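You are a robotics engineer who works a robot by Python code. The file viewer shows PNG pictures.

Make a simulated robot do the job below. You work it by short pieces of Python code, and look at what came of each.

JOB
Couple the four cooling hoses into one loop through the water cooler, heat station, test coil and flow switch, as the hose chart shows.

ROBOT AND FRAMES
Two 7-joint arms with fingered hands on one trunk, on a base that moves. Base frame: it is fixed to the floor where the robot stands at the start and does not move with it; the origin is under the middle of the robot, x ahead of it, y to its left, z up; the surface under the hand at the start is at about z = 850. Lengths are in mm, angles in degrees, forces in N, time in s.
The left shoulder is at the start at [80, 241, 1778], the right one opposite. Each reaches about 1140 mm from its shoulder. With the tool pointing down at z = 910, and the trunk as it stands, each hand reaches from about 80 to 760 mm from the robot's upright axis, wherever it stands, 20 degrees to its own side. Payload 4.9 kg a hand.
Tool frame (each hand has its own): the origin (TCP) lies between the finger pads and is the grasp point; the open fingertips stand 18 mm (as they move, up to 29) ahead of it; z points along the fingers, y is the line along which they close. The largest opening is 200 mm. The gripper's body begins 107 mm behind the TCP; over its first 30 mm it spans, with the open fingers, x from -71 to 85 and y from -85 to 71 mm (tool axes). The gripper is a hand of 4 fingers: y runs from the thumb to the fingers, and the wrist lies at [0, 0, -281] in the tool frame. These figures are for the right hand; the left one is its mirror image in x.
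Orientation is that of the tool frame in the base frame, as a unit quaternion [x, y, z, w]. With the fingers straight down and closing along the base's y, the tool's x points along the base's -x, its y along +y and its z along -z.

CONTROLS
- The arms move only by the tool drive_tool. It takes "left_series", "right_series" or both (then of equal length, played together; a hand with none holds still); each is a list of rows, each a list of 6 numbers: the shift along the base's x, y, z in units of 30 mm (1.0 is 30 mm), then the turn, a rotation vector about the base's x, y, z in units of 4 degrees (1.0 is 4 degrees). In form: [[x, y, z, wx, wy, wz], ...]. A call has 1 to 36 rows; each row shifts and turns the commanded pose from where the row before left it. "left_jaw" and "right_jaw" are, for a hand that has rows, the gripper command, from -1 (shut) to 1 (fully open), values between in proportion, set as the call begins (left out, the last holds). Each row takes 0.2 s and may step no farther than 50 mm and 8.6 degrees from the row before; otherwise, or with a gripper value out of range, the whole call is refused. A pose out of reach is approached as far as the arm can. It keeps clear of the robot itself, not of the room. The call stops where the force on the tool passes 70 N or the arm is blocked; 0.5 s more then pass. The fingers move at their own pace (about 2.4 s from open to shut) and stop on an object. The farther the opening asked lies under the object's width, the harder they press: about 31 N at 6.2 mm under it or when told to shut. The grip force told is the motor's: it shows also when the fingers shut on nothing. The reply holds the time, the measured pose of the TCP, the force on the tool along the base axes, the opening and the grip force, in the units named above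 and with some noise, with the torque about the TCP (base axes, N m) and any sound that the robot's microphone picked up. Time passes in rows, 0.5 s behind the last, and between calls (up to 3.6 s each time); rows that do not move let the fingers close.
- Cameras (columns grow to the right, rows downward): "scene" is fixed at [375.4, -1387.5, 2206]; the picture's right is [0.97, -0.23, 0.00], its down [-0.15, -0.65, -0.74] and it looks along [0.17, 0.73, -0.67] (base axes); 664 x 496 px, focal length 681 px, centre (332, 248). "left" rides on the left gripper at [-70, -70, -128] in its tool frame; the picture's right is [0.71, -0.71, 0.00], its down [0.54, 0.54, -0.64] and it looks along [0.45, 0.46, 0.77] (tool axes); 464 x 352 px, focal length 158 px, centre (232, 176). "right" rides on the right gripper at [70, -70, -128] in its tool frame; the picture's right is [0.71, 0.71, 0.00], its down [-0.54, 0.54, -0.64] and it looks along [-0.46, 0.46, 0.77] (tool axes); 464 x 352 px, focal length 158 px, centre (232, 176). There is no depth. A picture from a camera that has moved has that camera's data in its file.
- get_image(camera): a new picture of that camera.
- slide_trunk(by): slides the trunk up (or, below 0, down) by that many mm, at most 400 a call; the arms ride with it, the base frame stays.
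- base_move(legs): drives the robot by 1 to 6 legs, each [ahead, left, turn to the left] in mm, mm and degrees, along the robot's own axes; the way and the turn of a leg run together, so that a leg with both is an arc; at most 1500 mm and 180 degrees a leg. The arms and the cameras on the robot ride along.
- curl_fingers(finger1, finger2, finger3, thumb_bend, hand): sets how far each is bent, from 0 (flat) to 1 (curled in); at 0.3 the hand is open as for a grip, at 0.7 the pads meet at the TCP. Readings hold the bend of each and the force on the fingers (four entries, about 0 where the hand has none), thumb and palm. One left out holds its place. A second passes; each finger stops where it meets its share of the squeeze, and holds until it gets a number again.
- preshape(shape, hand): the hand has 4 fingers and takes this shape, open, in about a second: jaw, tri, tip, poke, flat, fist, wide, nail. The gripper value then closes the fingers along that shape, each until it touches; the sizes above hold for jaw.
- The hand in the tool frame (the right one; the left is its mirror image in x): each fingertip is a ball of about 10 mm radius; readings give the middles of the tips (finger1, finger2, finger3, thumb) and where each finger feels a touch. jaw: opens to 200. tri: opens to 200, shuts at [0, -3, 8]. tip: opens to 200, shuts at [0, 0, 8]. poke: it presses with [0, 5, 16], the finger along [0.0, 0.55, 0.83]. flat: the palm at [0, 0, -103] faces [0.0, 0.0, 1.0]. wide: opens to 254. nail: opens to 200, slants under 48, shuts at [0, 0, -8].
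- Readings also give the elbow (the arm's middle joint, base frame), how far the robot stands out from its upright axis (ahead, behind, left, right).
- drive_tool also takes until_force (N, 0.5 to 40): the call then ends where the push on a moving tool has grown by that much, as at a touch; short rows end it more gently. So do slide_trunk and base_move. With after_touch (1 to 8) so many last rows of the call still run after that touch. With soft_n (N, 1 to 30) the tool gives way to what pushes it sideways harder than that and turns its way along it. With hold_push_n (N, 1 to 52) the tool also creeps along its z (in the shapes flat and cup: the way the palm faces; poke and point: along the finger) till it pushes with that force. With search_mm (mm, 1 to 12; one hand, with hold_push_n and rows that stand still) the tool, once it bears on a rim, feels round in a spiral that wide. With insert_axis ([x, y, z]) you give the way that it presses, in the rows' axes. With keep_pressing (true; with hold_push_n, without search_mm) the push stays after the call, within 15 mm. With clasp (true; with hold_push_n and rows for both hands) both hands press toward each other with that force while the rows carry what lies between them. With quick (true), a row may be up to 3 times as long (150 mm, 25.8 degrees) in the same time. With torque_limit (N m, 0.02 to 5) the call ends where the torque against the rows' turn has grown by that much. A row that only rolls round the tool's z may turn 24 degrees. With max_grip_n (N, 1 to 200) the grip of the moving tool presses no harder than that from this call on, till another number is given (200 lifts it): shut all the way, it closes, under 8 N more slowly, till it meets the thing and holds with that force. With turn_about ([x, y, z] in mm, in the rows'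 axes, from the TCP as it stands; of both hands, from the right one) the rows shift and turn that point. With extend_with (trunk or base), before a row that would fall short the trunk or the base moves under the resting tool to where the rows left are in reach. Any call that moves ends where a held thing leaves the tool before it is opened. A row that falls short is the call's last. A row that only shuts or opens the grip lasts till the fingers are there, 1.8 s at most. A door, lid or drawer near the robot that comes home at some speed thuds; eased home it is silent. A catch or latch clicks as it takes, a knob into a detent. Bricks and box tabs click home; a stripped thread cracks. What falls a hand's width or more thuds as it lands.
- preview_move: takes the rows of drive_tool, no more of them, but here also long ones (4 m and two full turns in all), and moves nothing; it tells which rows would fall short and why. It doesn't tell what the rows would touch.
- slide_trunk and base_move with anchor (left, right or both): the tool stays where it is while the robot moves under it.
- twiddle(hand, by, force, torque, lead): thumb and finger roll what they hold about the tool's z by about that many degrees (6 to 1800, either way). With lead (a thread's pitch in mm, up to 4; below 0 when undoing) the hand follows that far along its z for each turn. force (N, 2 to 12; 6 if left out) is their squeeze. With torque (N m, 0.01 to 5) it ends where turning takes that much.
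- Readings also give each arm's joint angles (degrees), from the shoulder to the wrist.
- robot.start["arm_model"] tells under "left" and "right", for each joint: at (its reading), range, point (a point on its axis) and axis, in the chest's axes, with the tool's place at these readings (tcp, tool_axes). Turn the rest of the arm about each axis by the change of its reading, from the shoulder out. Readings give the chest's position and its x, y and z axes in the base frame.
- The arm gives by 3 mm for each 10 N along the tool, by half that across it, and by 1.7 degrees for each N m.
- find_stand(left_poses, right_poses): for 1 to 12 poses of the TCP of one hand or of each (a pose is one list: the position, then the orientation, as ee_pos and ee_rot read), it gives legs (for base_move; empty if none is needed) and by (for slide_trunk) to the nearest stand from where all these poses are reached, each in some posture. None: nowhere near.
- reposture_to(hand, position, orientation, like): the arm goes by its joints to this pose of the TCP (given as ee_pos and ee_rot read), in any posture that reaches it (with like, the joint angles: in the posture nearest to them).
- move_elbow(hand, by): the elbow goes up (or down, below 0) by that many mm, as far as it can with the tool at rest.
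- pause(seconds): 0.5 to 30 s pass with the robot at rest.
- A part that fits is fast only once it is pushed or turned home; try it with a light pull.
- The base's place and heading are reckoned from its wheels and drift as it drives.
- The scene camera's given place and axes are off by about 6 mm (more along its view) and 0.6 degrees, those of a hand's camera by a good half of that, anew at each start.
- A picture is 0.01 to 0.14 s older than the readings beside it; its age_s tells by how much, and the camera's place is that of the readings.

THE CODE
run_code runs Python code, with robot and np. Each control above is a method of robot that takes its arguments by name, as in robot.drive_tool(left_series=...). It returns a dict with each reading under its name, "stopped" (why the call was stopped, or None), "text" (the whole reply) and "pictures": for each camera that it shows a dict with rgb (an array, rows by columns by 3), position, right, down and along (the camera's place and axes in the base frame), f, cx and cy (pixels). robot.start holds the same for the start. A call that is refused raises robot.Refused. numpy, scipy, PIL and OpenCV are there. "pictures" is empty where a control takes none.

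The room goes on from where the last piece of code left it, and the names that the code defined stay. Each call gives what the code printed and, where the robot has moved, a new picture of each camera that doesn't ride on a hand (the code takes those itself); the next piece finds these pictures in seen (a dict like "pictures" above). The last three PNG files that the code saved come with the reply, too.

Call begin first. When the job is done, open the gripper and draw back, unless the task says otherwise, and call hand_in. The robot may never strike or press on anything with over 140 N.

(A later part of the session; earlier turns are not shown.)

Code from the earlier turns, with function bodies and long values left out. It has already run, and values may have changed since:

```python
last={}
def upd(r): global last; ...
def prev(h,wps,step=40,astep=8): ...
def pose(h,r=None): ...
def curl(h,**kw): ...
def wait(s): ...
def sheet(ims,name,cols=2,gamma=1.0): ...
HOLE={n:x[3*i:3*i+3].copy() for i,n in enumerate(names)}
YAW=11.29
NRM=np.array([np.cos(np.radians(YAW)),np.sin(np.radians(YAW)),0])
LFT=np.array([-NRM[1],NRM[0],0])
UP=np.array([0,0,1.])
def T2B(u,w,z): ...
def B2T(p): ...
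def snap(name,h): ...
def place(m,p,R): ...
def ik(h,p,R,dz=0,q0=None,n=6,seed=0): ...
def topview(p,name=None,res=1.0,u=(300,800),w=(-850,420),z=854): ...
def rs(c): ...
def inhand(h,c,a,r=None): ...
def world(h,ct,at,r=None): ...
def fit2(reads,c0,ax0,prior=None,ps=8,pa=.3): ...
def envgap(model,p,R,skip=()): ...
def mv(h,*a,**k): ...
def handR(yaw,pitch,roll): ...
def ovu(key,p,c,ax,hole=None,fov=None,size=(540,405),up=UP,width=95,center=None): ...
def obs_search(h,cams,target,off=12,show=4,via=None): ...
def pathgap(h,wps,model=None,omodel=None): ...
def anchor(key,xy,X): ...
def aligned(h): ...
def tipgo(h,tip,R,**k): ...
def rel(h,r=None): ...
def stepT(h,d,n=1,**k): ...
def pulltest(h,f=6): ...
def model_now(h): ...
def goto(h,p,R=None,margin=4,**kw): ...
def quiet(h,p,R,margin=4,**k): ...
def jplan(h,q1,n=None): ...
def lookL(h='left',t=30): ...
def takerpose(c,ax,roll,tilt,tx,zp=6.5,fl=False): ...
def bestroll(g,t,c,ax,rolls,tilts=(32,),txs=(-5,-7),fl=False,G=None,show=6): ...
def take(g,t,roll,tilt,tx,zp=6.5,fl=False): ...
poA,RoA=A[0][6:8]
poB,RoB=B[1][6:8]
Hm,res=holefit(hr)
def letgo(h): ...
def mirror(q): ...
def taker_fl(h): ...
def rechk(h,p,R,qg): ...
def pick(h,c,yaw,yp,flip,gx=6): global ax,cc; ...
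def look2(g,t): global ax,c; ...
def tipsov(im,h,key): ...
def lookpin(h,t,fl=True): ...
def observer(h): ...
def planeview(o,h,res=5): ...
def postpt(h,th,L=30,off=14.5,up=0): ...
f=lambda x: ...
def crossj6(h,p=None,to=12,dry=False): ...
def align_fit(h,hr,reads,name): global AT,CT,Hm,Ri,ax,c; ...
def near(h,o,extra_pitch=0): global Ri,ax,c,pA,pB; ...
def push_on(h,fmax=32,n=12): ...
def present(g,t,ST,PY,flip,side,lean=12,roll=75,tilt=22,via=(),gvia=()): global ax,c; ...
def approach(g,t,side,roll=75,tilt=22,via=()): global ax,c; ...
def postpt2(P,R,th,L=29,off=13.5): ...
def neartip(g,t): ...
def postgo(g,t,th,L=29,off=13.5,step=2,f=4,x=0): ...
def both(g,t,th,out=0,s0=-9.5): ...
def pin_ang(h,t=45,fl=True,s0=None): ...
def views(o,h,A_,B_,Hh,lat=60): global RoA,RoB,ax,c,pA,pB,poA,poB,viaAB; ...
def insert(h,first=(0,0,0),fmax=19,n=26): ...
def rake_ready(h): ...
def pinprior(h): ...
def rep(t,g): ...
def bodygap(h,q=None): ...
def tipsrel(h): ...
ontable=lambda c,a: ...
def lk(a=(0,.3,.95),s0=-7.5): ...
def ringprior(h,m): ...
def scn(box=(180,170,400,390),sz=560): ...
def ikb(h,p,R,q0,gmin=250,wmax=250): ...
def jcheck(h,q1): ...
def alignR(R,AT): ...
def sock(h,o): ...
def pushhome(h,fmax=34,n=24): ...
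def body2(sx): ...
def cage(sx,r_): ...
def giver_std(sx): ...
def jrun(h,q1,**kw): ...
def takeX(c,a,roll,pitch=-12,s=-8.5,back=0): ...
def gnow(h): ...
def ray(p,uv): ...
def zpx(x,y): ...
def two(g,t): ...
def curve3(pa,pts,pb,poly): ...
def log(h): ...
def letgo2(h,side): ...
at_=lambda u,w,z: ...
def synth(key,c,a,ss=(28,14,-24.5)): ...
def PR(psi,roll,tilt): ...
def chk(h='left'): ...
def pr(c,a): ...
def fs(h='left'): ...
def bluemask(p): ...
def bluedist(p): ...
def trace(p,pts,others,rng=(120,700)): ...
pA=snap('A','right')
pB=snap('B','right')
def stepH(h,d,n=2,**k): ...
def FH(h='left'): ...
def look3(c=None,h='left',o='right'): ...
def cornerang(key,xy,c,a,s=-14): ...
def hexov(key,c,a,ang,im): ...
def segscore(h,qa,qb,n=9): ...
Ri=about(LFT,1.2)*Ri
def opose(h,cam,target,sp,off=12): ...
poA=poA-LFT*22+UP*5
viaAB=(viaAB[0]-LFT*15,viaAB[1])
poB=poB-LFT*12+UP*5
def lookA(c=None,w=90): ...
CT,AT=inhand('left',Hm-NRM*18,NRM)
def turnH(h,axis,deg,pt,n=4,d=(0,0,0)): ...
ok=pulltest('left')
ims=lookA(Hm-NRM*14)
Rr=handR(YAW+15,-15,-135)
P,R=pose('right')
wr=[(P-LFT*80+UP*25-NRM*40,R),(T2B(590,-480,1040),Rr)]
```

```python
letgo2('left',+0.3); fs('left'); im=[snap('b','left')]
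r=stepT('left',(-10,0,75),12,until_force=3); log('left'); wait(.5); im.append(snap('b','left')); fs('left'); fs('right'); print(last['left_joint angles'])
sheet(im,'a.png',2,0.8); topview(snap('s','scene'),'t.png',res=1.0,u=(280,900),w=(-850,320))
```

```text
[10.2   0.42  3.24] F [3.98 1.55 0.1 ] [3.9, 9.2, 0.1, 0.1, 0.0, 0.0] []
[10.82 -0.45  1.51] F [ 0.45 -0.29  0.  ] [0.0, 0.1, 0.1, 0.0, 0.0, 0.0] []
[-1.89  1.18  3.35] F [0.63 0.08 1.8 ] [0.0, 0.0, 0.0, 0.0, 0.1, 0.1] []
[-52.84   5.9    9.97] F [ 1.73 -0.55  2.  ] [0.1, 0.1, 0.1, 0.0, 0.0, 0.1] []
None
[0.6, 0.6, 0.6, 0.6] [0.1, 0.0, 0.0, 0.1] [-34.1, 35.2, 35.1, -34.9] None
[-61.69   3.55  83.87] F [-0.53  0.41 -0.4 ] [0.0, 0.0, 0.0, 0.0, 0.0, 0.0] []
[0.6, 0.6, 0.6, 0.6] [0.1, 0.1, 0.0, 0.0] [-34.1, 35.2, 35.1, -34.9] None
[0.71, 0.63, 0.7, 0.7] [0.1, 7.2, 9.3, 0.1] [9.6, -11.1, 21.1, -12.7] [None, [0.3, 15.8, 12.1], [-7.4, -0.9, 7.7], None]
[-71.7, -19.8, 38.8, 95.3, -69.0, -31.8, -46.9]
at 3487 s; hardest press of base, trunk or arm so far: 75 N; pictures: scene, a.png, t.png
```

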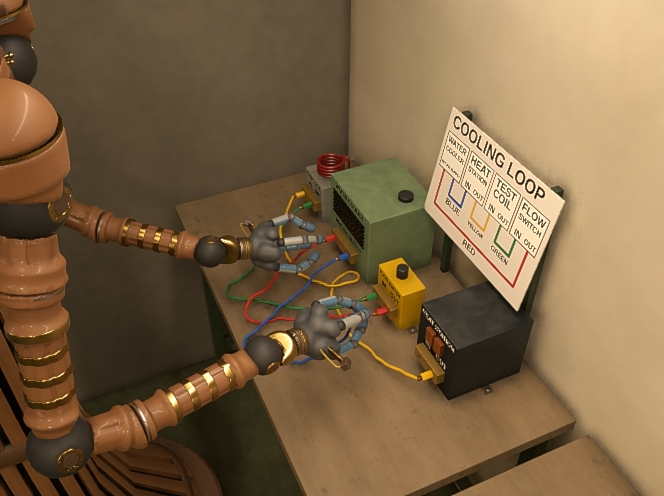

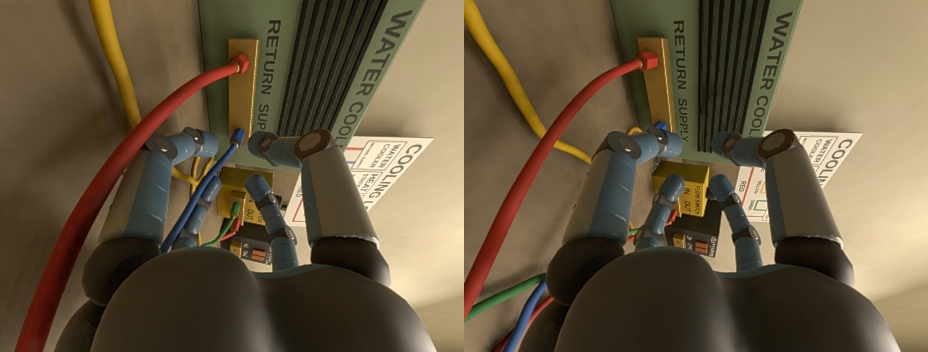

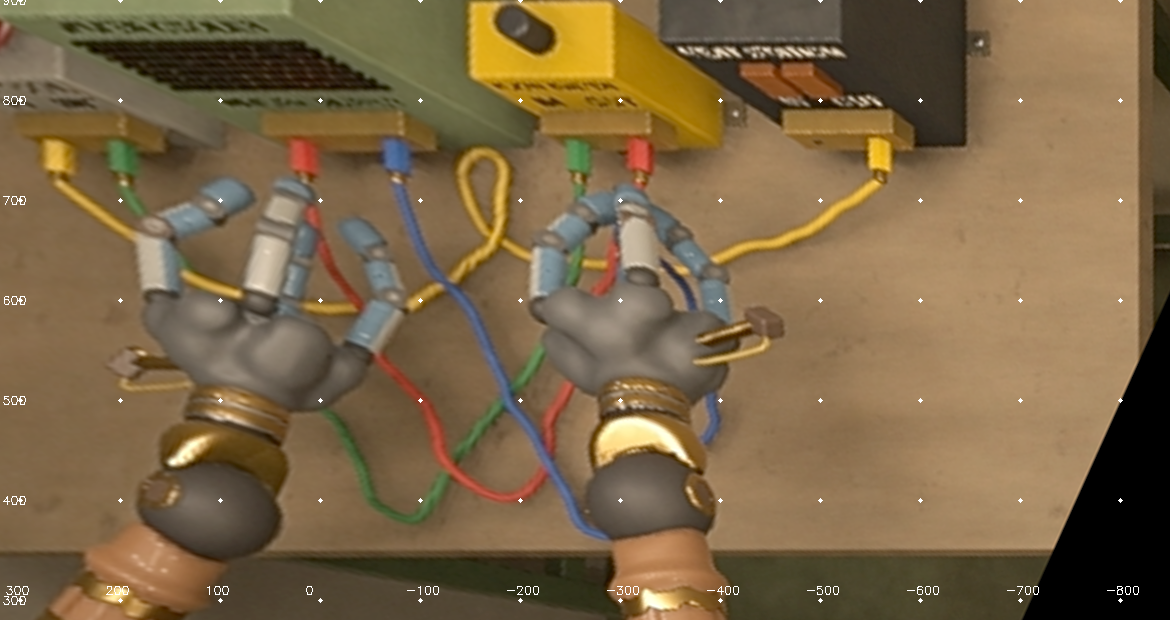

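```python
r=mv('left',T2B(560,-130,1060),handR(YAW-20,-25,135),step=20); print(r['left_joint angles'],bodygap('left')[0])
Hh=HOLE['heatIN']+T2B(-5,-12.5,0.2); R2=handR(YAW+8,-10,-135); pp=Hh-NRM*78+UP*18-LFT*5
r=goto('right',pp+UP*50-NRM*20,R2,step=12); r=goto('right',pp,R2,step=8,until_force=4); print(r['stopped'],r['right_joint angles'],bodygap('right')[0]); fs('right')
r=upd(robot.base_move(legs=[[0,-150,0]],anchor='right')); print(r['stopped'],B2T(r['chest position']),B2T(r['right_ee_pos']),r['right_joint angles'],bodygap('right')[0]); fs('right')
CT=np.array([-4,9,11.]); AT=np.array([.15,-.2,.96]); AT/=np.linalg.norm(AT); c,ax=world('right',CT,AT); tg=c+ax*30
A=obs_search('left',[tg-NRM*60+LFT*220+UP*90,tg-NRM*70+LFT*210+UP*130,tg-NRM*90+LFT*230+UP*150],tg,show=8)
B=obs_search('left',[tg-NRM*60+LFT*90+UP*250,tg-NRM*80+LFT*50+UP*265,tg-NRM*100+LFT*80+UP*290],tg,show=8)
```

```text
[-87.6, -44.8, 44.7, 116.7, -25.3, -33.2, -71.4] 440
None [-76.2, -17.1, 60.5, 75.1, 18.7, 13.3, -137.3] 371
[0.71, 0.63, 0.7, 0.7] [0.0, 7.1, 9.4, 0.1] [9.6, -11.1, 21.1, -12.7] [None, [0.5, 16.4, 11.4], [-8.3, -0.9, 8.3], None]
None [ -69.28 -425.16 1606.9 ] [ 647.77 -555.06  929.2 ] [-46.3, -5.2, 29.0, 74.5, 35.6, 12.3, -166.1] 275
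[0.71, 0.63, 0.7, 0.7] [0.0, 7.4, 9.4, 0.1] [9.6, -11.1, 21.1, -13.4] [None, [-0.8, 16.1, 12.6], [-7.6, -1.5, 8.0], None]
968 (True, array([ 596.19, -317.99, 1069.95]), 60, 109.7, 23.3) [ 583.81 -469.07 1013.34]
959 (True, array([ 596.19, -317.99, 1069.95]), 30, 87.6, 35.7) [ 608.23 -476.4  1039.24]
957 (True, array([ 616.19, -337.99, 1049.95]), 30, 66.1, 17.0) [ 622.16 -497.39 1022.79]
936 (True, array([ 596.19, -317.99, 1069.95]), 0, 66.5, 52.2) [ 641.59 -472.38 1053.09]
934 (True, array([ 616.19, -337.99, 1049.95]), 0, 46.8, 30.7) [ 655.94 -494.2  1035.83]
930 (True, array([ 596.19, -317.99, 1069.95]), 120, 49.4, 50.8) [ 583.81 -430.71  954.52]
928 (True, array([ 626.19, -327.99, 1009.95]), 0, 37.3, 29.8) [ 661.87 -485.4  1021.42]
909 (True, array([ 596.19, -317.99, 1069.95]), 330, 30.4, 67.9) [ 674.96 -458.08 1051.18]
958 (True, array([ 586.19, -467.99, 1209.95]), 30, 107.5, 54.2) [ 598.86 -566.34 1082.08]
955 (True, array([ 626.19, -457.99, 1169.95]), 30, 69.2, 35.8) [ 624.05 -565.99 1049.47]
954 (True, array([ 606.19, -497.99, 1184.95]), 30, 81.3, 25.5) [ 613.99 -585.51 1049.07]
950 (True, array([ 586.19, -467.99, 1209.95]), 60, 126.1, 27.5) [ 574.47 -543.72 1067.43]
948 (True, array([ 586.19, -467.99, 1209.95]), 0, 89.3, 81.4) [ 632.17 -572.47 1095.26]
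946 (True, array([ 606.19, -497.99, 1184.95]), 0, 57.0, 50.7) [ 647.65 -592.9  1060.63]
943 (True, array([ 626.19, -457.99, 1169.95]), 0, 47.6, 55.0) [ 658.3  -572.22 1059.94]
926 (True, array([ 586.19, -467.99, 1209.95]), 330, 67.5, 98.1) [ 665.49 -560.45 1103.44]
at 3499 s; hardest press of base, trunk or arm so far: 75 N; pictures: scene
```

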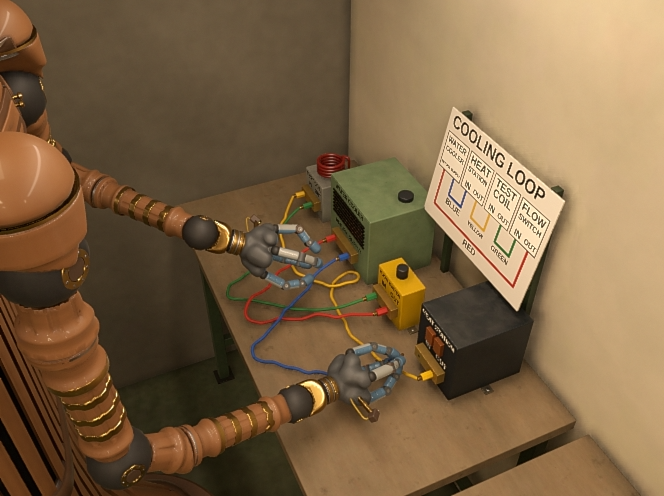

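```python
r=upd(robot.move_elbow(hand='right',by=20)); print(r['stopped'],r['right_joint angles'],bodygap('right')[0]); fs('right')
print(views('left','right',A[6],B[1],Hh,lat=40)); print(last['left_joint angles'],bodygap('left')[0]); fs('right')
```

```text
None [-46.3, -5.2, 29.0, 74.5, 35.6, 12.3, -166.1] 275
[0.71, 0.63, 0.7, 0.7] [0.1, 7.4, 9.4, 0.0] [9.6, -11.1, 21.1, -13.4] [None, [0.0, 16.2, 12.2], [-7.7, -1.1, 8.2], None]
((37.3, 2, 2), 31.1) every row is in reach
left fingertips at the last pose, as now bent (base frame): [[709.0, -406.0, 1033.0], [697.0, -453.0, 1032.0], [742.0, -464.0, 1
  goto err [-0.89  2.73 -1.02] 0.2 ["left joints allow a turn about the tool's z of: [40.0, -360.0]", 'hardest press of base, trunk or arm so far: 75 N', 'stops so far: 5, the hardest at 89 N']
  goto err [-1.93 -2.14  1.97] 0.5 ["left joints allow a turn about the tool's z of: [40.0, -360.0]", 'hardest press of base, trunk or arm so far: 75 N', 'stops so far: 5, the hardest at 89 N']
  bend [0.71, 0.63, 0.7, 0.7] tips [[9.6, -1.4, 5.4], [1.6, 21.1, 14.1], [-11.1, -4.1, 6.2], [-0.1, -13.4, 10.9]] F [0.0, 7.3, 9.4, 0.0, 0.0, 0.0] ft [0.4, 0.2, 0.5] z 928.0
True
[-58.1, 27.0, 38.0, 87.1, -15.5, -87.4, -140.5] 225
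[0.71, 0.63, 0.7, 0.7] [0.0, 7.3, 9.4, 0.0] [9.6, -11.1, 21.1, -13.4] [None, [0.2, 16.7, 11.7], [-8.1, -1.1, 8.1], None]
at 3520 s; hardest press of base, trunk or arm so far: 75 N; pictures: scene, a.png
```

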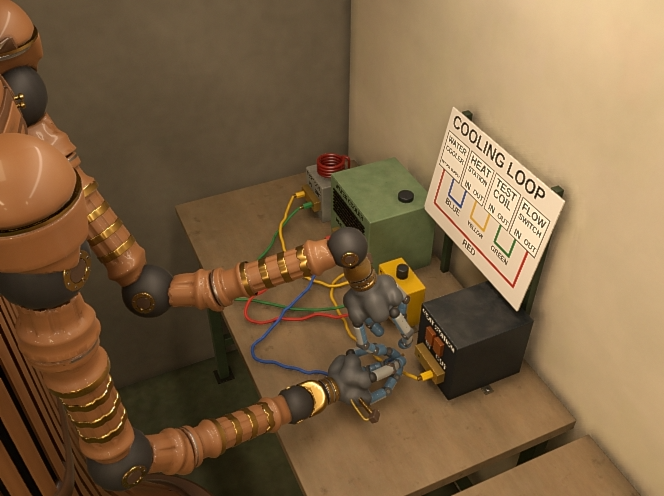

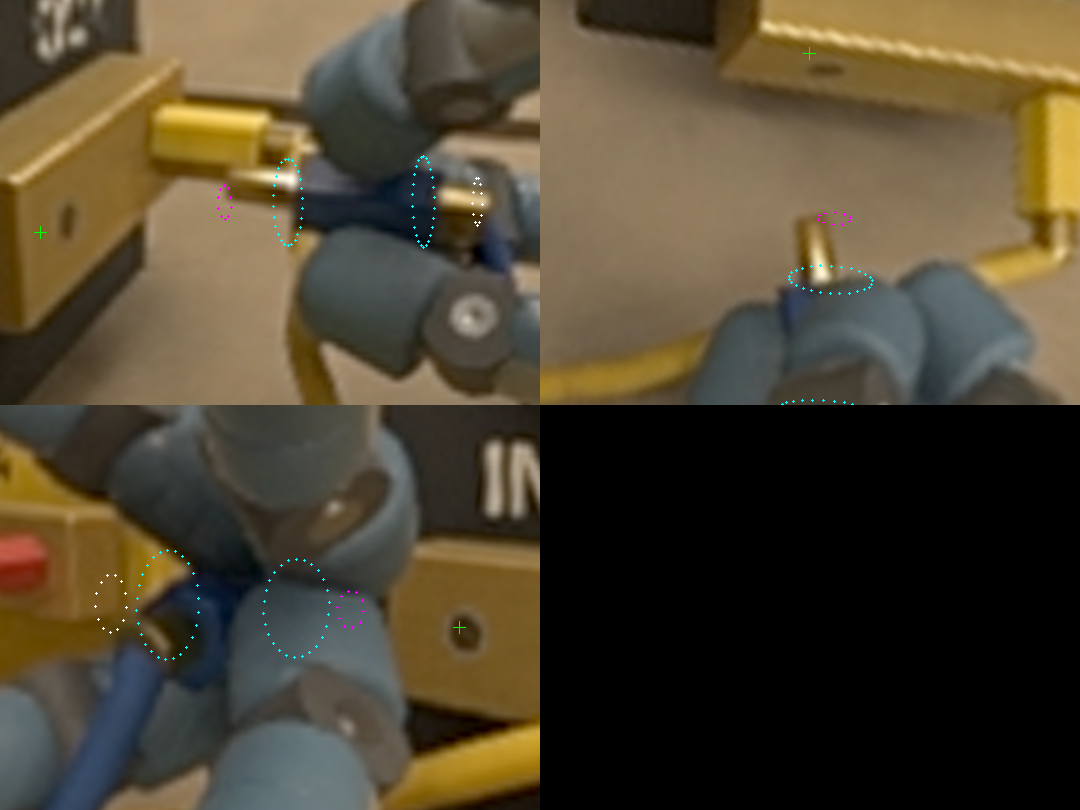

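```python
align_fit('right',{'A':(68,219),'B':(286,69),'L':(465,228)},{'A':[(28,231,186),(14,297,195),(-14,440,210),(-24.5,492,218)],'B':[(28,271,219),(14,280,283)],'L':[(-14,182,227),(-24.5,148,240)]},'heatIN')
tipsrel('right')
for R_ in (Ri,):
    pe=Hm+NRM*10-R_.apply(CT+28*AT); print(prev('right',[(pe-NRM*30,R_),(pe,R_)])[:200])
    for o in ik('right',pe,R_,n=8)[:5]: print(o[:4],bodygap('right',o[2])[0])
```

```text
hole [ -9.1  -16.69   1.04] [array([-0.3,  0.6]), array([0.3, 0.3]), array([ 0. , -0.6])]
fit [ 750.41 -409.31  922.08] [0.93 0.35 0.08] res [-0.3  1.1  0.6  0.4  1.1  0.9  2.1  0.8  0.   0.6 -0.2  0.2  0.9 -0.6  0.8 -2.9 -0.2 -0.2 -0.1 -1.   0.7]
tip-hole [-37.91   8.81  13.78] axis [0.98 0.16 0.08]
[-2.81  9.03  9.55] [-0.19 -0.15  0.97]
z axis [ 0.97 -0.02 -0.24] (10.3, 5, 6) (25.6, 6, 11)
(np.float64(22.6), 8, 18)
  s -4.8 r 16.0;  s 1.7 r 13.5;  s 0.3 r 15.9;  s 4.2 r 22.2;
every row is in reach
right fingertips at the last pose, as now bent (base frame): [[795.0, -420.0, 911.0], [797.0, -397.0, 898.0], [797.0, -406.0, 926.0], [803.0, -419.0, 924.0]]
(0.0, 66.0, array([ 36.,   6., -60.,  68., -96., -22., -27.]), array([  71., -685., 1162.])) 295
(0.0, 66.0, array([ 33.,   5., -57.,  68., -96., -21., -27.]), array([  69., -682., 1161.])) 287
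(0.0, 66.0, array([ 33.,   5., -56.,  68., -97., -21., -27.]), array([  69., -682., 1161.])) 288
(0.0, 65.0, array([ 24.,   4., -46.,  68., -99., -20., -27.]), array([  66., -675., 1161.])) 279
(0.0, 30.0, array([-77.,  33., 112.,  68.,  93., -24.,  89.]), array([  96., -461., 1223.])) 166
at 3520 s; hardest press of base, trunk or arm so far: 75 N; pictures: scene, a.png
```

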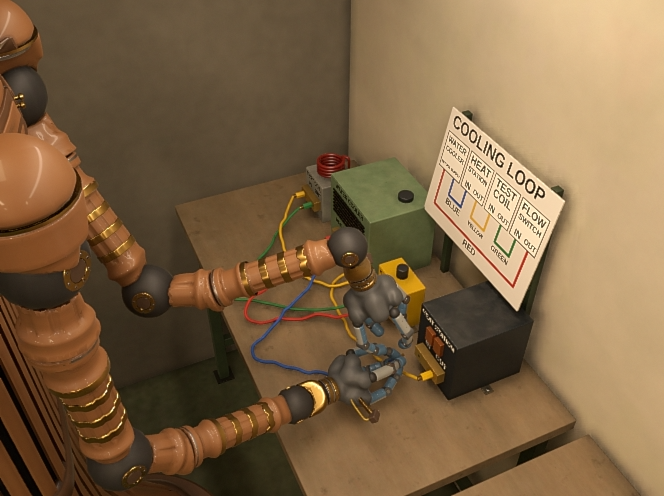

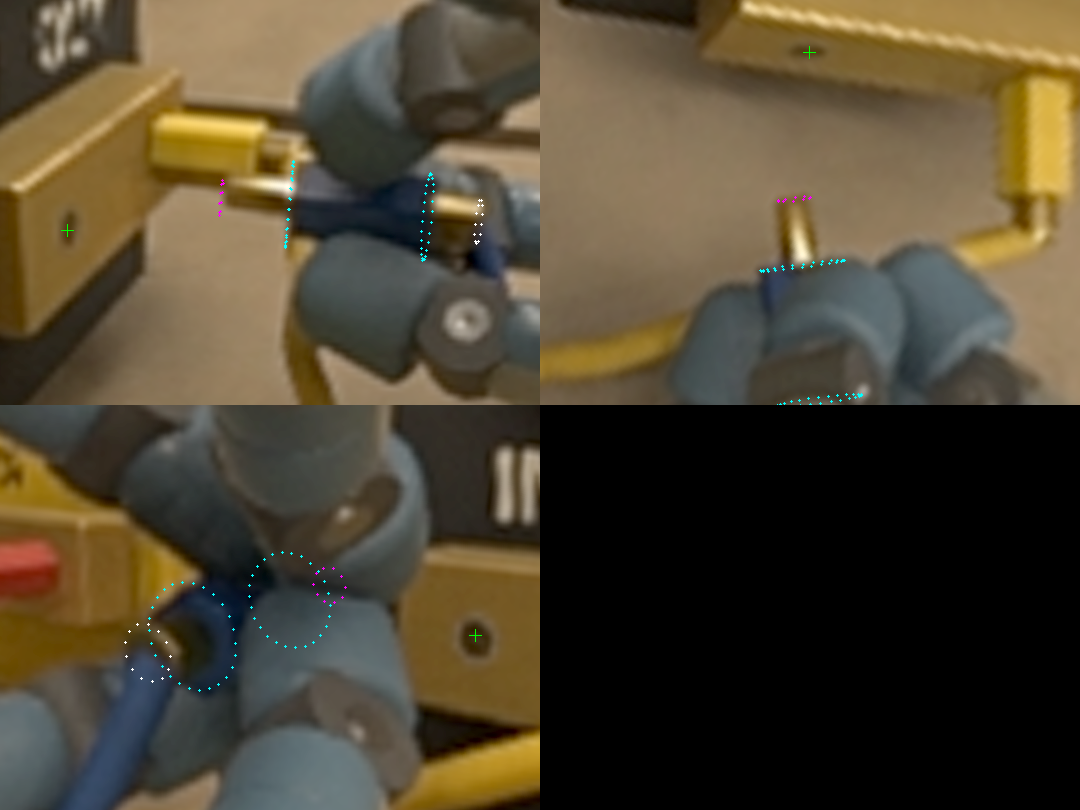

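```python
poB=poB+UP*12; r=mv('left',poB,RoB,step=10)
r=tipgo('right',Hm-NRM*32+UP*4,Ri,step=4,astep=1.5,until_force=4); print(r['stopped'],r['right_joint angles'],bodygap('right')[0],B2T(r['right_elbow'])); fs('right'); log('right')
pe=Hm+NRM*10-Ri.apply(CT+28*AT); print(prev('right',[(pe,Ri)])[:200])
```

```text
None [64.9, -12.6, -66.1, 75.7, 28.1, 6.5, -173.6] 171 [   0.28 -579.37 1165.9 ]
[0.71, 0.63, 0.7, 0.7] [0.1, 7.7, 9.4, 0.0] [9.6, -11.1, 21.1, -13.4] [None, [-0.6, 16.2, 12.0], [-7.4, -0.7, 8.7], None]
[-32.95   0.64   3.94] F [-0.45 -0.22  0.9 ] [0.1, 7.7, 9.4, 0.0, 0.0, 0.1] []
every row is in reach
right fingertips at the last pose, as now bent (base frame): [[796.0, -421.0, 911.0], [798.0, -398.0, 898.0], [798.0, -407.0, 926.0], [804.0, -420.0, 924.0]]
at 3524 s; hardest press of base, trunk or arm so far: 75 N; pictures: scene
```

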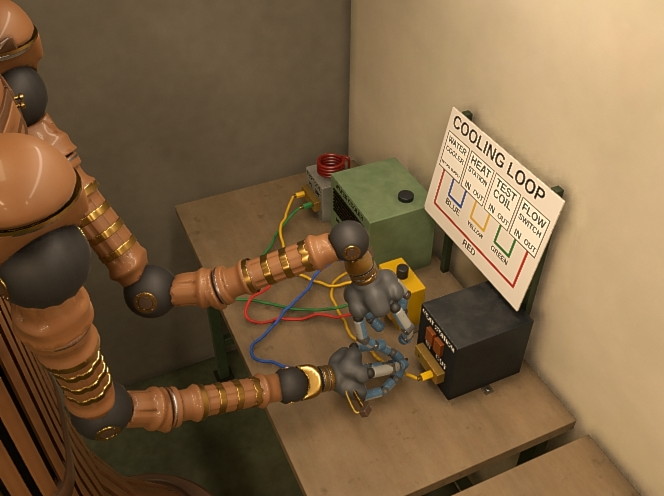

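```python
mv('left',*viaAB,step=15); r=mv('left',poA+LFT*60+UP*40-NRM*40,RoA,step=15); print(r['left_joint angles'],bodygap('left')[0])
Rq=handR(YAW+10,-12,-130); r=goto('right',T2B(640,-590,960),Rq,step=6,astep=2); print(r['right_joint angles'],bodygap('right')[0]); fs('right')
r=goto('right',T2B(600,-610,1010),Rq,step=8); print(r['right_joint angles'],bodygap('right')[0]); fs('right')
q0=np.array(last['right_joint angles']); pt2=T2B(600,-590,1010)
e,q1=ikb('right',pt2,Ri,np.array([-50,-20,40,90,-80,-25,-40.]),gmin=300); print(e,q1,segscore('right',q0,q1)); jcheck('right',q1)
```

```text
[-51.8, 22.1, 69.3, 91.0, 35.9, -95.2, -134.6] 248
[-35.5, -8.9, 23.4, 84.3, -1.8, 2.4, -124.7] 282
[0.71, 0.63, 0.7, 0.7] [0.1, 7.9, 9.4, 0.0] [9.6, -11.1, 21.1, -13.4] [None, [0.0, 15.7, 11.0], [-7.8, -1.7, 9.7], None]
[-30.9, -16.4, 18.8, 97.8, -1.7, -3.9, -123.0] 296
[0.71, 0.63, 0.7, 0.7] [0.0, 7.7, 9.4, 0.0] [9.6, -11.1, 21.9, -13.4] [None, [0.1, 16.7, 12.4], [-8.1, -1.8, 9.6], None]
0.0 [-48.9 -15.1  23.4  97.7 -64.2 -26.  -60. ] (298, 99, -729, 26, 25)
[-48.9 -15.1  23.4  97.7 -64.2 -26.  -60. ] env (98.6, 6, 11) other 84.2 body 296 elbow w -729 [[595, -613, 1013], [593, -602, 1003], [592, -595, 994], [592, -591, 988], [592, -589, 985], [593, -588, 985], [595, -589, 989], [598, -590, 998], [600, -590, 1010]]
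at 3539 s; hardest press of base, trunk or arm so far: 75 N; pictures: scene
```

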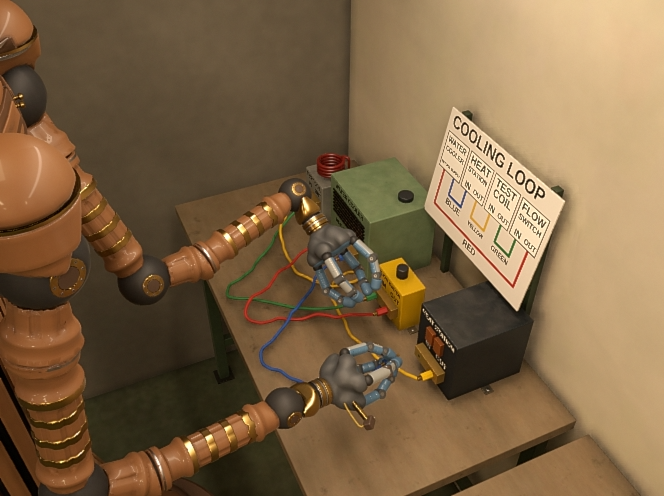

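```python
r=jrun('right',q1); fs('right')
r=tipgo('right',Hm-NRM*45+UP*25,Ri,step=8); print(r['right_joint angles'],bodygap('right')[0])
r=tipgo('right',Hm-NRM*28+UP*3,Ri,step=5,until_force=4); print(r['stopped'],r['right_joint angles'],bodygap('right')[0]); fs('right'); log('right')
M=place(model_now('right'),Hm+NRM*10-Ri.apply(CT+28*AT),Ri); print(pathgap('left',[viaAB,(poB,RoB),viaAB,(poA,RoA)],None,M))
mv('left',*viaAB,step=15); mv('left',poB,RoB,step=15,until_force=5)
near('right','left',0.0); fs('right'); print(last['right_joint angles'],bodygap('right')[0])
sheet([ovu('A',pA,c,ax,Hm,width=90,center=Hm-NRM*25),ovu('B',pB,c,ax,Hm,up=NRM,width=100,center=Hm-NRM*25),ovu('L',snap('b','right'),c,ax,Hm,center=c+ax*8)],'a.png',2,0.8)
```

```text
[5.6, -14.2, -16.6, 97.6, -52.8, -13.1, -83.9] [ 604.18 -587.45 1006.  ] 222
[0.71, 0.63, 0.7, 0.7] [0.0, 7.9, 9.5, 0.1] [9.6, -11.1, 21.9, -13.4] [None, [0.4, 15.5, 12.1], [-7.4, -2.7, 10.7], None]
[21.0, -7.3, -34.4, 81.4, -95.7, -13.6, -39.9] 222
None [18.2, -3.3, -34.3, 74.5, -105.1, -16.3, -26.6] 242
[0.71, 0.63, 0.7, 0.7] [0.0, 7.7, 9.1, 0.1] [10.7, -11.1, 21.9, -13.4] [None, [0.0, 16.2, 12.5], [-7.6, -1.5, 9.7], None]
[-28.7   -0.     2.64] F [ 0.69  0.37 -0.2 ] [0.0, 7.7, 9.1, 0.1, 0.1, 0.0] []
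((37.3, 2, 2), 20.4)
  bend [0.71, 0.63, 0.7, 0.7] tips [[10.7, -1.2, 4.3], [2.6, 21.9, 13.1], [-11.1, -4.1, 6.2], [-0.1, -13.4, 10.9]] F [0.0, 7.7, 9.1, 0.1, 0.1, 0.1] ft [-0.9, 0.2, -0.7] z 915.5
[-4.19 -0.43 -0.19] [ 1. -0. -0.]
[0.71, 0.63, 0.7, 0.7] [0.0, 7.7, 9.1, 0.0] [9.5, -11.1, 21.9, -13.4] [None, [0.2, 15.6, 12.7], [-6.7, -2.1, 10.1], None]
[17.0, 0.6, -35.5, 70.8, -102.2, -18.0, -27.1] 261
at 3566 s; hardest press of base, trunk or arm so far: 75 N; pictures: scene, a.png
```

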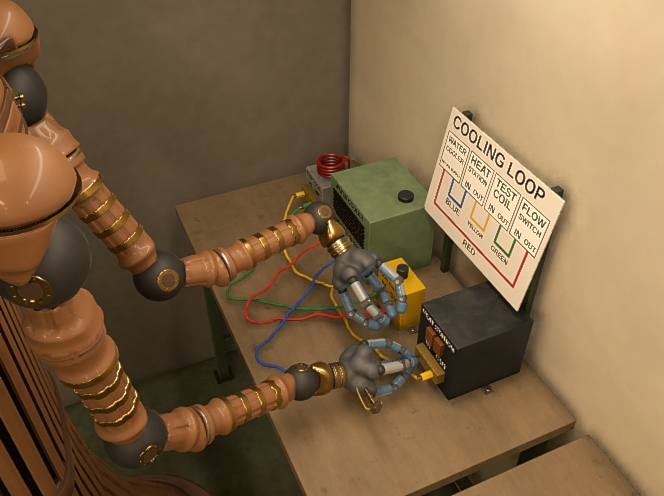

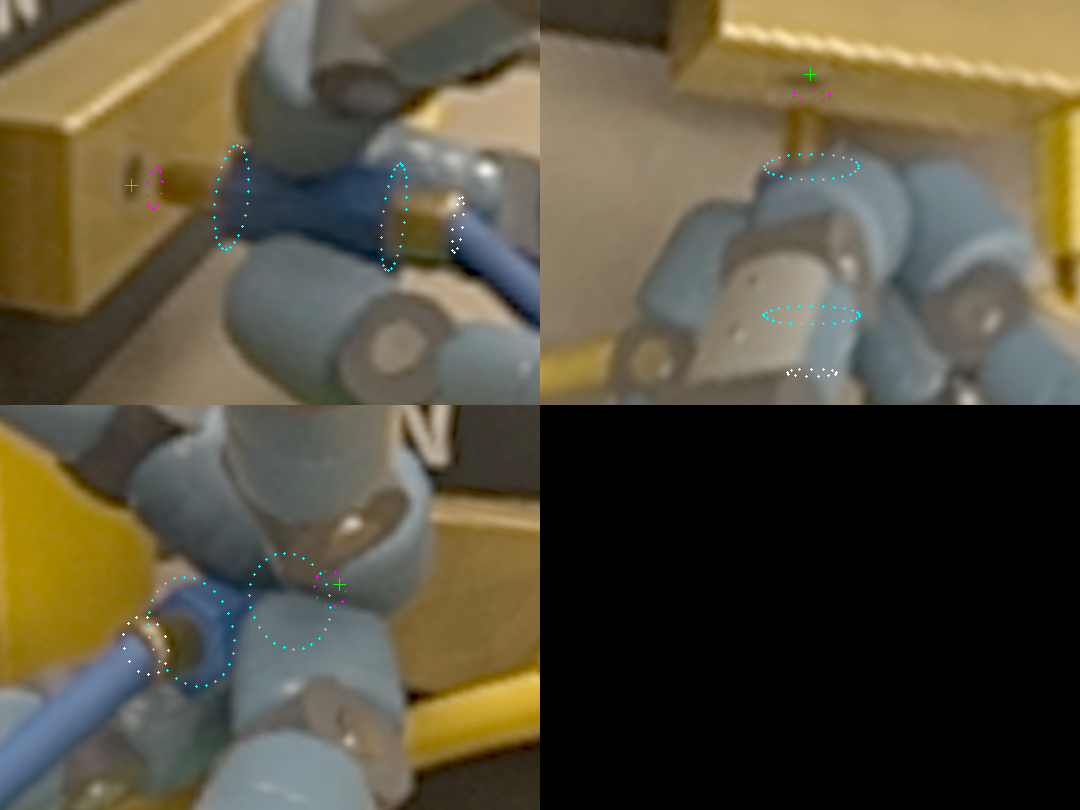

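```python
anchor('A',(133,178),Hm); anchor('B',(265,81),Hm)
c,ax=fit2({'A':[(28,161,183),(14,228,191),(-14,395,218),(-24.5,455,228)],'B':[(28,266,108),(14,265,170)],'L':[(-24.5,142,240),(-14,188,235)]},c,ax,ps=6,pa=.06)
d=B2T(c+28*ax-Hm); print('tip-hole',d,B2T(ax)); CT,AT=inhand('right',c,ax)
def lookB(c=None,w=90): 
    c=Hm-NRM*18 if c is None else c
    return [ovu('A',snap('A','left'),c,NRM,Hm,width=w,center=Hm-NRM*25),ovu('L',snap('b','right'),c,NRM,Hm,center=Hm-NRM*25)]
Ri=aligned('right'); print(np.degrees((Ri*pose('right')[1].inv()).magnitude()))
r=tipgo('right',Hm-NRM*3.5,Ri,step=2,astep=1); wait(.5); log('right')
for i in range(12):
    F=B2T(last['right_ft_force']); e=rel('right'); k=0.15 if e[0]>3 else 0
    r=stepT('right',(1.5,np.clip(F[1]*k,-.5,.5),np.clip((F[2]+.3)*k,-.5,.5)),2); log('right')
    if B2T(r['right_ft_force'])[0]<-7.5 or rel('right')[0]>11.5: break
fs('right'); sheet(lookB(),'a.png',2,0.8)
```

```text
fit [ 784.2  -406.79  909.51] [ 0.99  0.16 -0.  ] res [-0.4  0.7 -0.7 -0.7  0.2  0.4  0.6 -0.   0.5  0.8  0.2 -0.5  1.5 -0.6 -1.6  0.   0.   0.1 -0.1  0.6  0. ]
tip-hole [-3.83 -0.97 -0.95] [ 1.   -0.04 -0.  ]
2.131957395000426
[-3.82  1.74 -0.44] F [-0.18 -0.37  0.3 ] [0.0, 7.7, 9.2, 0.0, 0.0, 0.0] []
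[-2.28  2.33 -0.33] F [-0.61  0.02 -0.1 ] [0.0, 7.7, 9.1, 0.0, 0.0, 0.1] []
[-0.51  1.08 -1.37] F [-1.1   0.12 -0.3 ] [0.0, 7.7, 9.0, 0.0, 0.0, 0.1] []
[-0.88  0.41 -1.1 ] F [-0.12  0.94  0.8 ] [0.0, 7.7, 9.1, 0.0, 0.1, 0.0] []
[ 1.9   1.29 -0.73] F [-1.16 -0.69 -0.8 ] [0.1, 7.8, 9.1, 0.0, 0.0, 0.0] []
[ 2.32  1.46 -0.48] F [-0.51  0.51 -0.4 ] [0.0, 7.7, 9.1, 0.1, 0.1, 0.1] []
[ 2.54  0.79 -1.03] F [-1.43 -0.02  0.1 ] [0.0, 7.1, 0.0, 0.1, 0.0, 0.1] ['stopped in row 2 (right hand): the held thing left the tool; the commanded pose is now the measured one']
[ 2.59  0.79 -1.03] F [-1.27  0.25  0.1 ] [0.0, 7.2, 0.0, 0.1, 0.0, 0.1] []
[ 5.26  0.87 -1.63] F [-4.12  1.84  0.4 ] [0.1, 7.3, 0.0, 0.0, 0.1, 0.0] []
[ 5.37  0.95 -1.23] F [-5.94 -0.14  1.8 ] [0.0, 7.2, 0.1, 0.0, 0.1, 0.0] []
[ 8.6   1.01 -1.63] F [-5.55 -1.24  1.5 ] [0.0, 7.1, 0.0, 0.0, 0.1, 0.0] []
[ 7.4   0.4  -1.93] F [-5.39  0.06  0.9 ] [0.1, 7.3, 0.0, 0.1, 0.0, 0.0] []
[ 8.58  0.17 -1.13] F [-6.67 -0.2   0.7 ] [0.1, 7.3, 0.0, 0.0, 0.1, 0.0] []
[0.71, 0.63, 0.71, 0.7] [0.1, 7.3, 0.0, 0.1] [8.9, -11.0, 20.9, -13.4] [None, [0.0, 15.8, 11.5], None, None]
at 3575 s; hardest press of base, trunk or arm so far: 75 N; pictures: scene, a.png
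```

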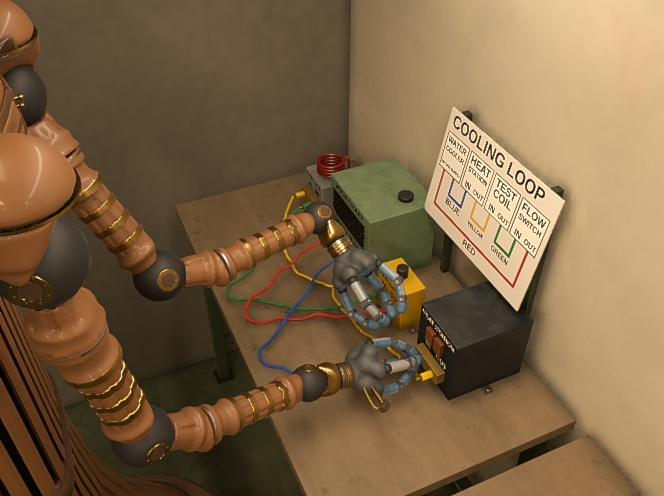

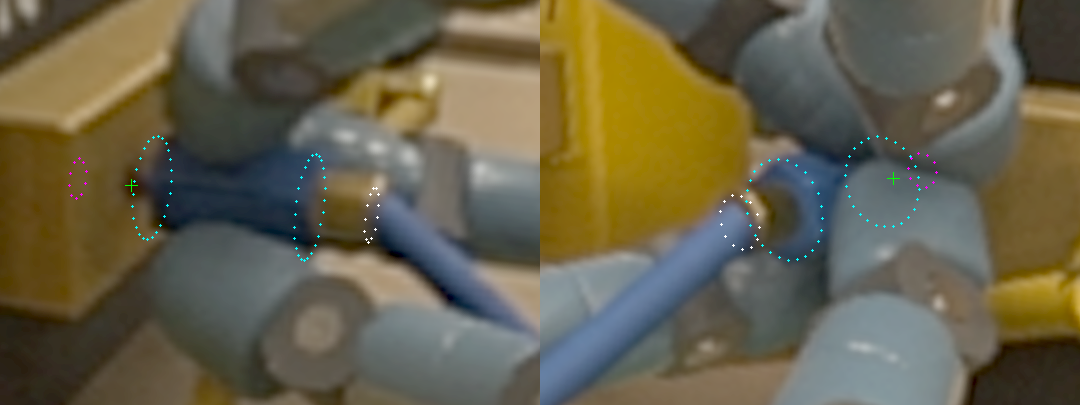

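```python
for i in range(5):
    F=B2T(last['right_ft_force'])
    r=stepT('right',(1.2,np.clip(F[1]*.15,-.5,.5),np.clip((F[2]+.3)*.15,-.5,.5)),2); log('right')
    if B2T(r['right_ft_force'])[0]<-10.5 or rel('right')[0]>12.5 or 'snap' in r['text']: break
fs('right'); ims=lookB()
for i in range(6):
    if B2T(last['right_ft_force'])[0]>-4.5: break
    stepT('right',(-1.2,0,0),2); log('right')
wait(.5); log('right'); print(last['right_fingertips']); sheet(ims+lookB(),'a.png',2,0.8)
```

```text
[10.17  0.46 -1.63] F [-9.65  0.19  1.1 ] [0.0, 7.5, 0.1, 0.0, 0.1, 0.0] []
[10.64  0.78 -1.63] F [-9.86  0.13  1.7 ] [0.0, 7.5, 0.1, 0.0, 0.0, 0.1] []
[11.33  0.13 -2.03] F [-10.73  -1.12   1.8 ] [0.0, 7.5, 11.5, 0.0, 0.0, 0.0] []
[0.71, 0.63, 0.71, 0.7] [0.0, 7.5, 11.5, 0.0] [8.9, -11.0, 20.9, -13.4] [None, [0.5, 16.0, 12.0], [-7.2, -2.0, 12.5], None]
[11.43  0.38 -0.2 ] F [-1.73 -0.98  1.3 ] [0.1, 7.6, 0.0, 0.1, 0.1, 0.0] ['stopped in row 2 (right hand): the held thing left the tool; the commanded pose is now the measured one']
[11.48  0.38 -0.16] F [-2.37 -0.14  0.4 ] [0.0, 7.7, 0.0, 0.0, 0.0, 0.0] []
[[8.9, -1.8, 3.7], [1.6, 20.1, 14.3], [-11.0, -4.5, 5.2], [-0.1, -13.4, 10.9]]
at 3578 s; hardest press of base, trunk or arm so far: 75 N; pictures: scene, a.png
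```

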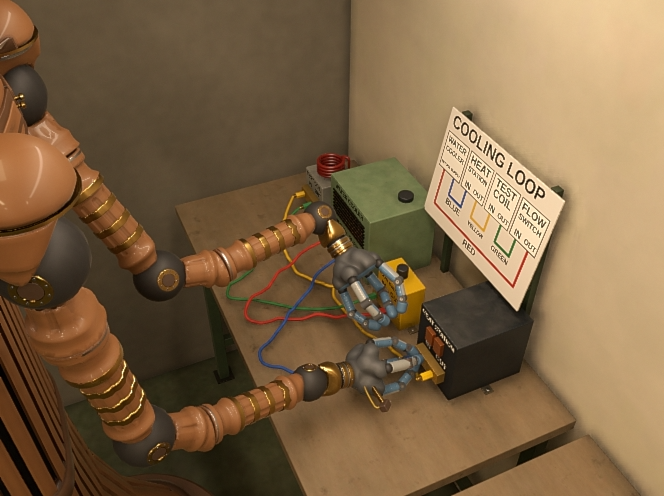

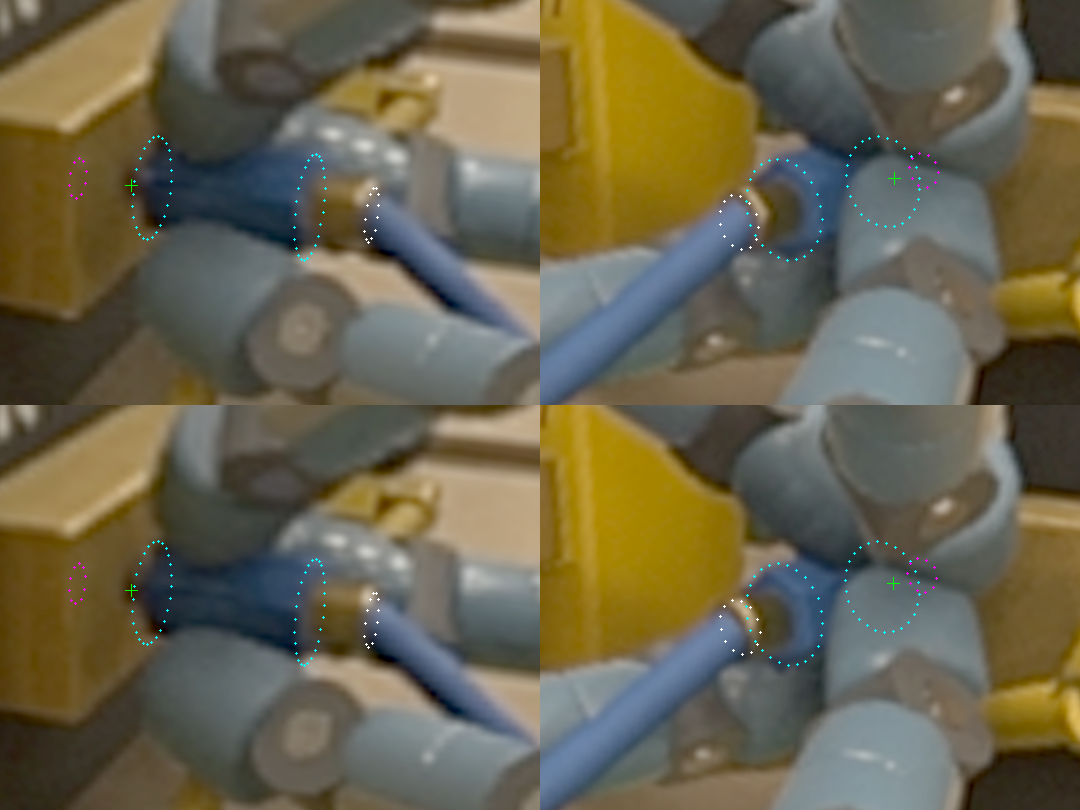

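```python
curl('right',finger2=.615,finger3=.675,finger1=.67); fs('right'); log('right'); ims=lookB()
stepH('right',(-1,4,-3),4,until_force=4); curl('right',finger1=.64,finger3=.64,thumb_bend=.645); fs('right'); log('right')
Rp=handR(YAW,-12,-135); P,R=pose('right')
r=quiet('right',Hm-NRM*25-R.apply([0,0,8]),R,step=2,until_force=4); print(r['stopped']); curl('right',finger2=.64)
pp=Hm-NRM*33.5+UP*0.8-Rp.apply([0,0,8]); print(envgap(model_now('right'),pp,Rp))
r=quiet('right',pp,Rp,step=2,astep=2,until_force=4); print(r['stopped'],r['right_joint angles']); wait(.5); fs('right'); P,R=pose('right'); print(B2T(P+R.apply([0,0,8])-Hm))
sheet(ims+lookB(),'a.png',2,0.8)
```

```text
[0.68, 0.59, 0.66, 0.7] [0.0, 0.0, 0.6, 0.0] [15.5, -18.8, 33.4, -9.7] [None, None, [-11.1, 3.7, 10.6], None]
[11.34  0.85 -0.02] F [-1.41  0.08  0.6 ] [0.0, 0.0, 0.6, 0.0, 0.0, 0.0] []
[0.65, 0.61, 0.64, 0.64] [0.0, 0.0, 0.0, 0.1] [21.6, -25.3, 30.8, -25.5] None
[ 7.63  4.74 -2.85] F [-1.69  0.74  1.2 ] [0.0, 0.0, 0.0, 0.1, 0.1, 0.0] []
None
(18.0, 6, 11)
None [17.0, 1.1, -36.2, 68.4, -114.7, -18.6, -14.8]
[0.65, 0.64, 0.64, 0.64] [0.1, 0.1, 0.0, 0.0] [22.7, -25.3, 24.8, -25.5] None
[-33.51   0.95   1.47]
at 3586 s; hardest press of base, trunk or arm so far: 75 N; pictures: scene, a.png
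```

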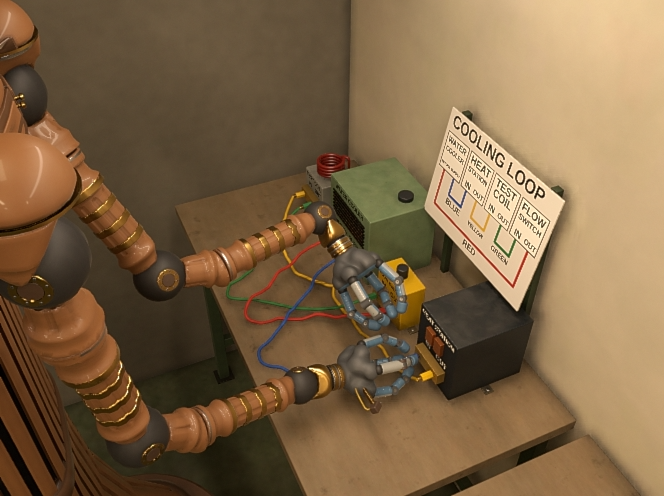

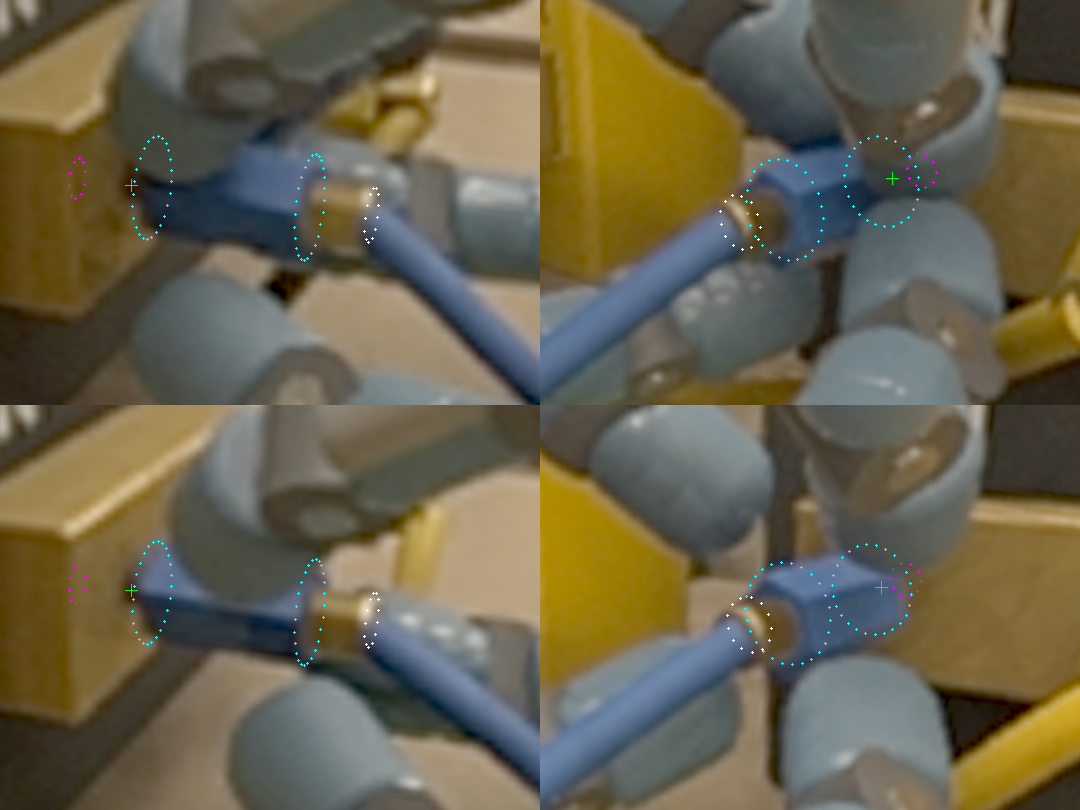

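```python
stepT('right',(-2,-0.5,-0.5),2)
curl('right',finger1=.67,finger2=.67,finger3=.67,thumb_bend=.67); fs('right')
curl('right',finger1=.78,finger2=.78,finger3=.78,thumb_bend=.78); wait(.5); fs('right'); print(last['right_fingertips'])
CT,AT=inhand('right',Hm-NRM*17.5,NRM); print(CT,AT); log('right'); sheet(lookB(),'a.png',2,0.8)
```

```text
[0.67, 0.67, 0.67, 0.67] [0.1, 3.2, 0.1, 0.9] [17.3, -16.9, 16.5, -17.5] [None, [-0.3, 9.2, 12.2], None, [1.7, -9.0, 10.1]]
[0.69, 0.68, 0.69, 0.69] [8.8, 10.2, 8.7, 12.6] [14.4, -14.2, 15.7, -12.9] [[9.2, 0.6, 11.7], [0.7, 11.2, 10.9], [-7.2, 1.6, 9.7], [1.7, -6.0, 10.0]]
[[14.4, 1.2, 7.1], [-0.6, 15.7, 8.2], [-14.2, 0.3, 7.8], [0.3, -12.9, 7.5]]
[-1.76 -2.54 26.81] [-0.15 -0.15  0.98]
[10.5  0.   0. ] F [-1.75 -1.08  0.3 ] [8.8, 10.2, 8.7, 0.2, 12.6, 0.1] []
at 3589 s; hardest press of base, trunk or arm so far: 75 N; pictures: scene, a.png
```

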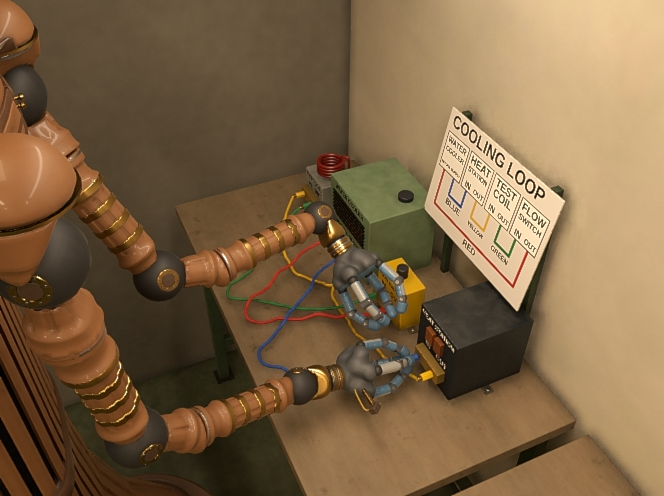

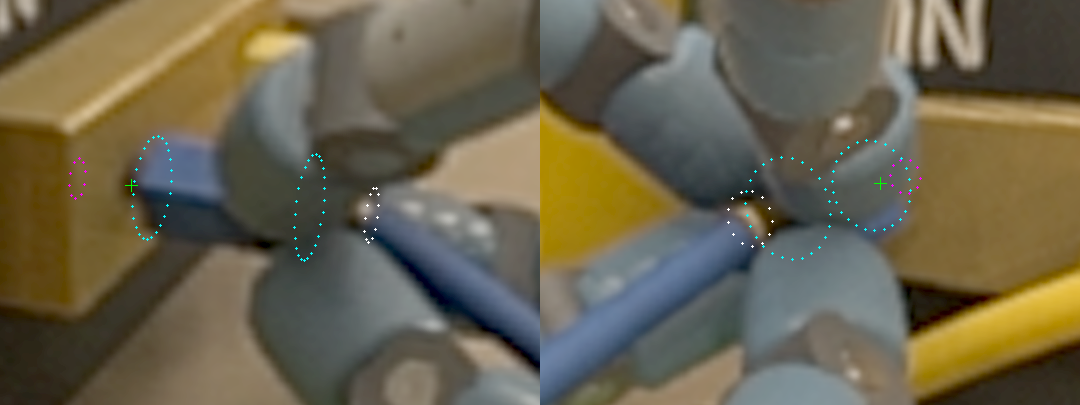

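```python
ok=pushhome('right',fmax=27,n=14); print(ok,last['right_joint angles']); fs('right')
sheet(lookB(Hm-NRM*14),'a.png',2,0.8)
```

```text
[10.74  0.16 -0.2 ] F [-6.67 -0.71  0.7 ] [10.4, 11.0, 9.3, 0.1, 13.3, 0.1] []
[10.93  0.26 -0.36] F [-10.26  -1.32   2.  ] [10.6, 11.5, 9.8, 0.0, 13.7, 0.1] []
[11.52  0.28 -0.21] F [-11.87   0.33   1.5 ] [12.0, 12.6, 10.1, 0.1, 13.2, 0.0] []
[11.82  0.26 -0.36] F [-16.28  -0.83   0.5 ] [13.3, 13.2, 10.7, 0.1, 13.7, 0.1] []
[11.67 -0.52 -0.86] F [-16.34  -0.1    0.5 ] [13.7, 13.4, 10.9, 0.0, 13.8, 0.0] []
[11.78 -0.37 -0.88] F [-18.24  -1.97   0.1 ] [14.6, 13.5, 10.9, 0.1, 14.5, 0.0] []
[13.31 -0.88 -0.58] F [-21.81  -0.95   1.3 ] [16.0, 14.6, 11.6, 0.0, 15.0, 0.1] []
[13.49 -1.02 -0.58] F [-22.57   0.33   2.3 ] [16.1, 14.7, 11.8, 0.0, 15.1, 0.0] []
[14.31 -0.16 -0.57] F [-27.46  -0.64   4.  ] [17.6, 15.8, 12.3, 0.0, 16.3, 0.1] []
False [16.5, 1.7, -36.1, 67.8, -113.0, -18.6, -15.8]
[0.69, 0.68, 0.69, 0.69] [17.6, 15.8, 12.3, 16.3] [14.1, -13.5, 16.6, -12.5] [[9.2, 1.1, 11.1], [-0.3, 12.0, 10.7], [-6.8, 1.8, 9.2], [2.3, -7.0, 10.6]]
at 3594 s; hardest press of base, trunk or arm so far: 75 N; pictures: scene, a.png
```

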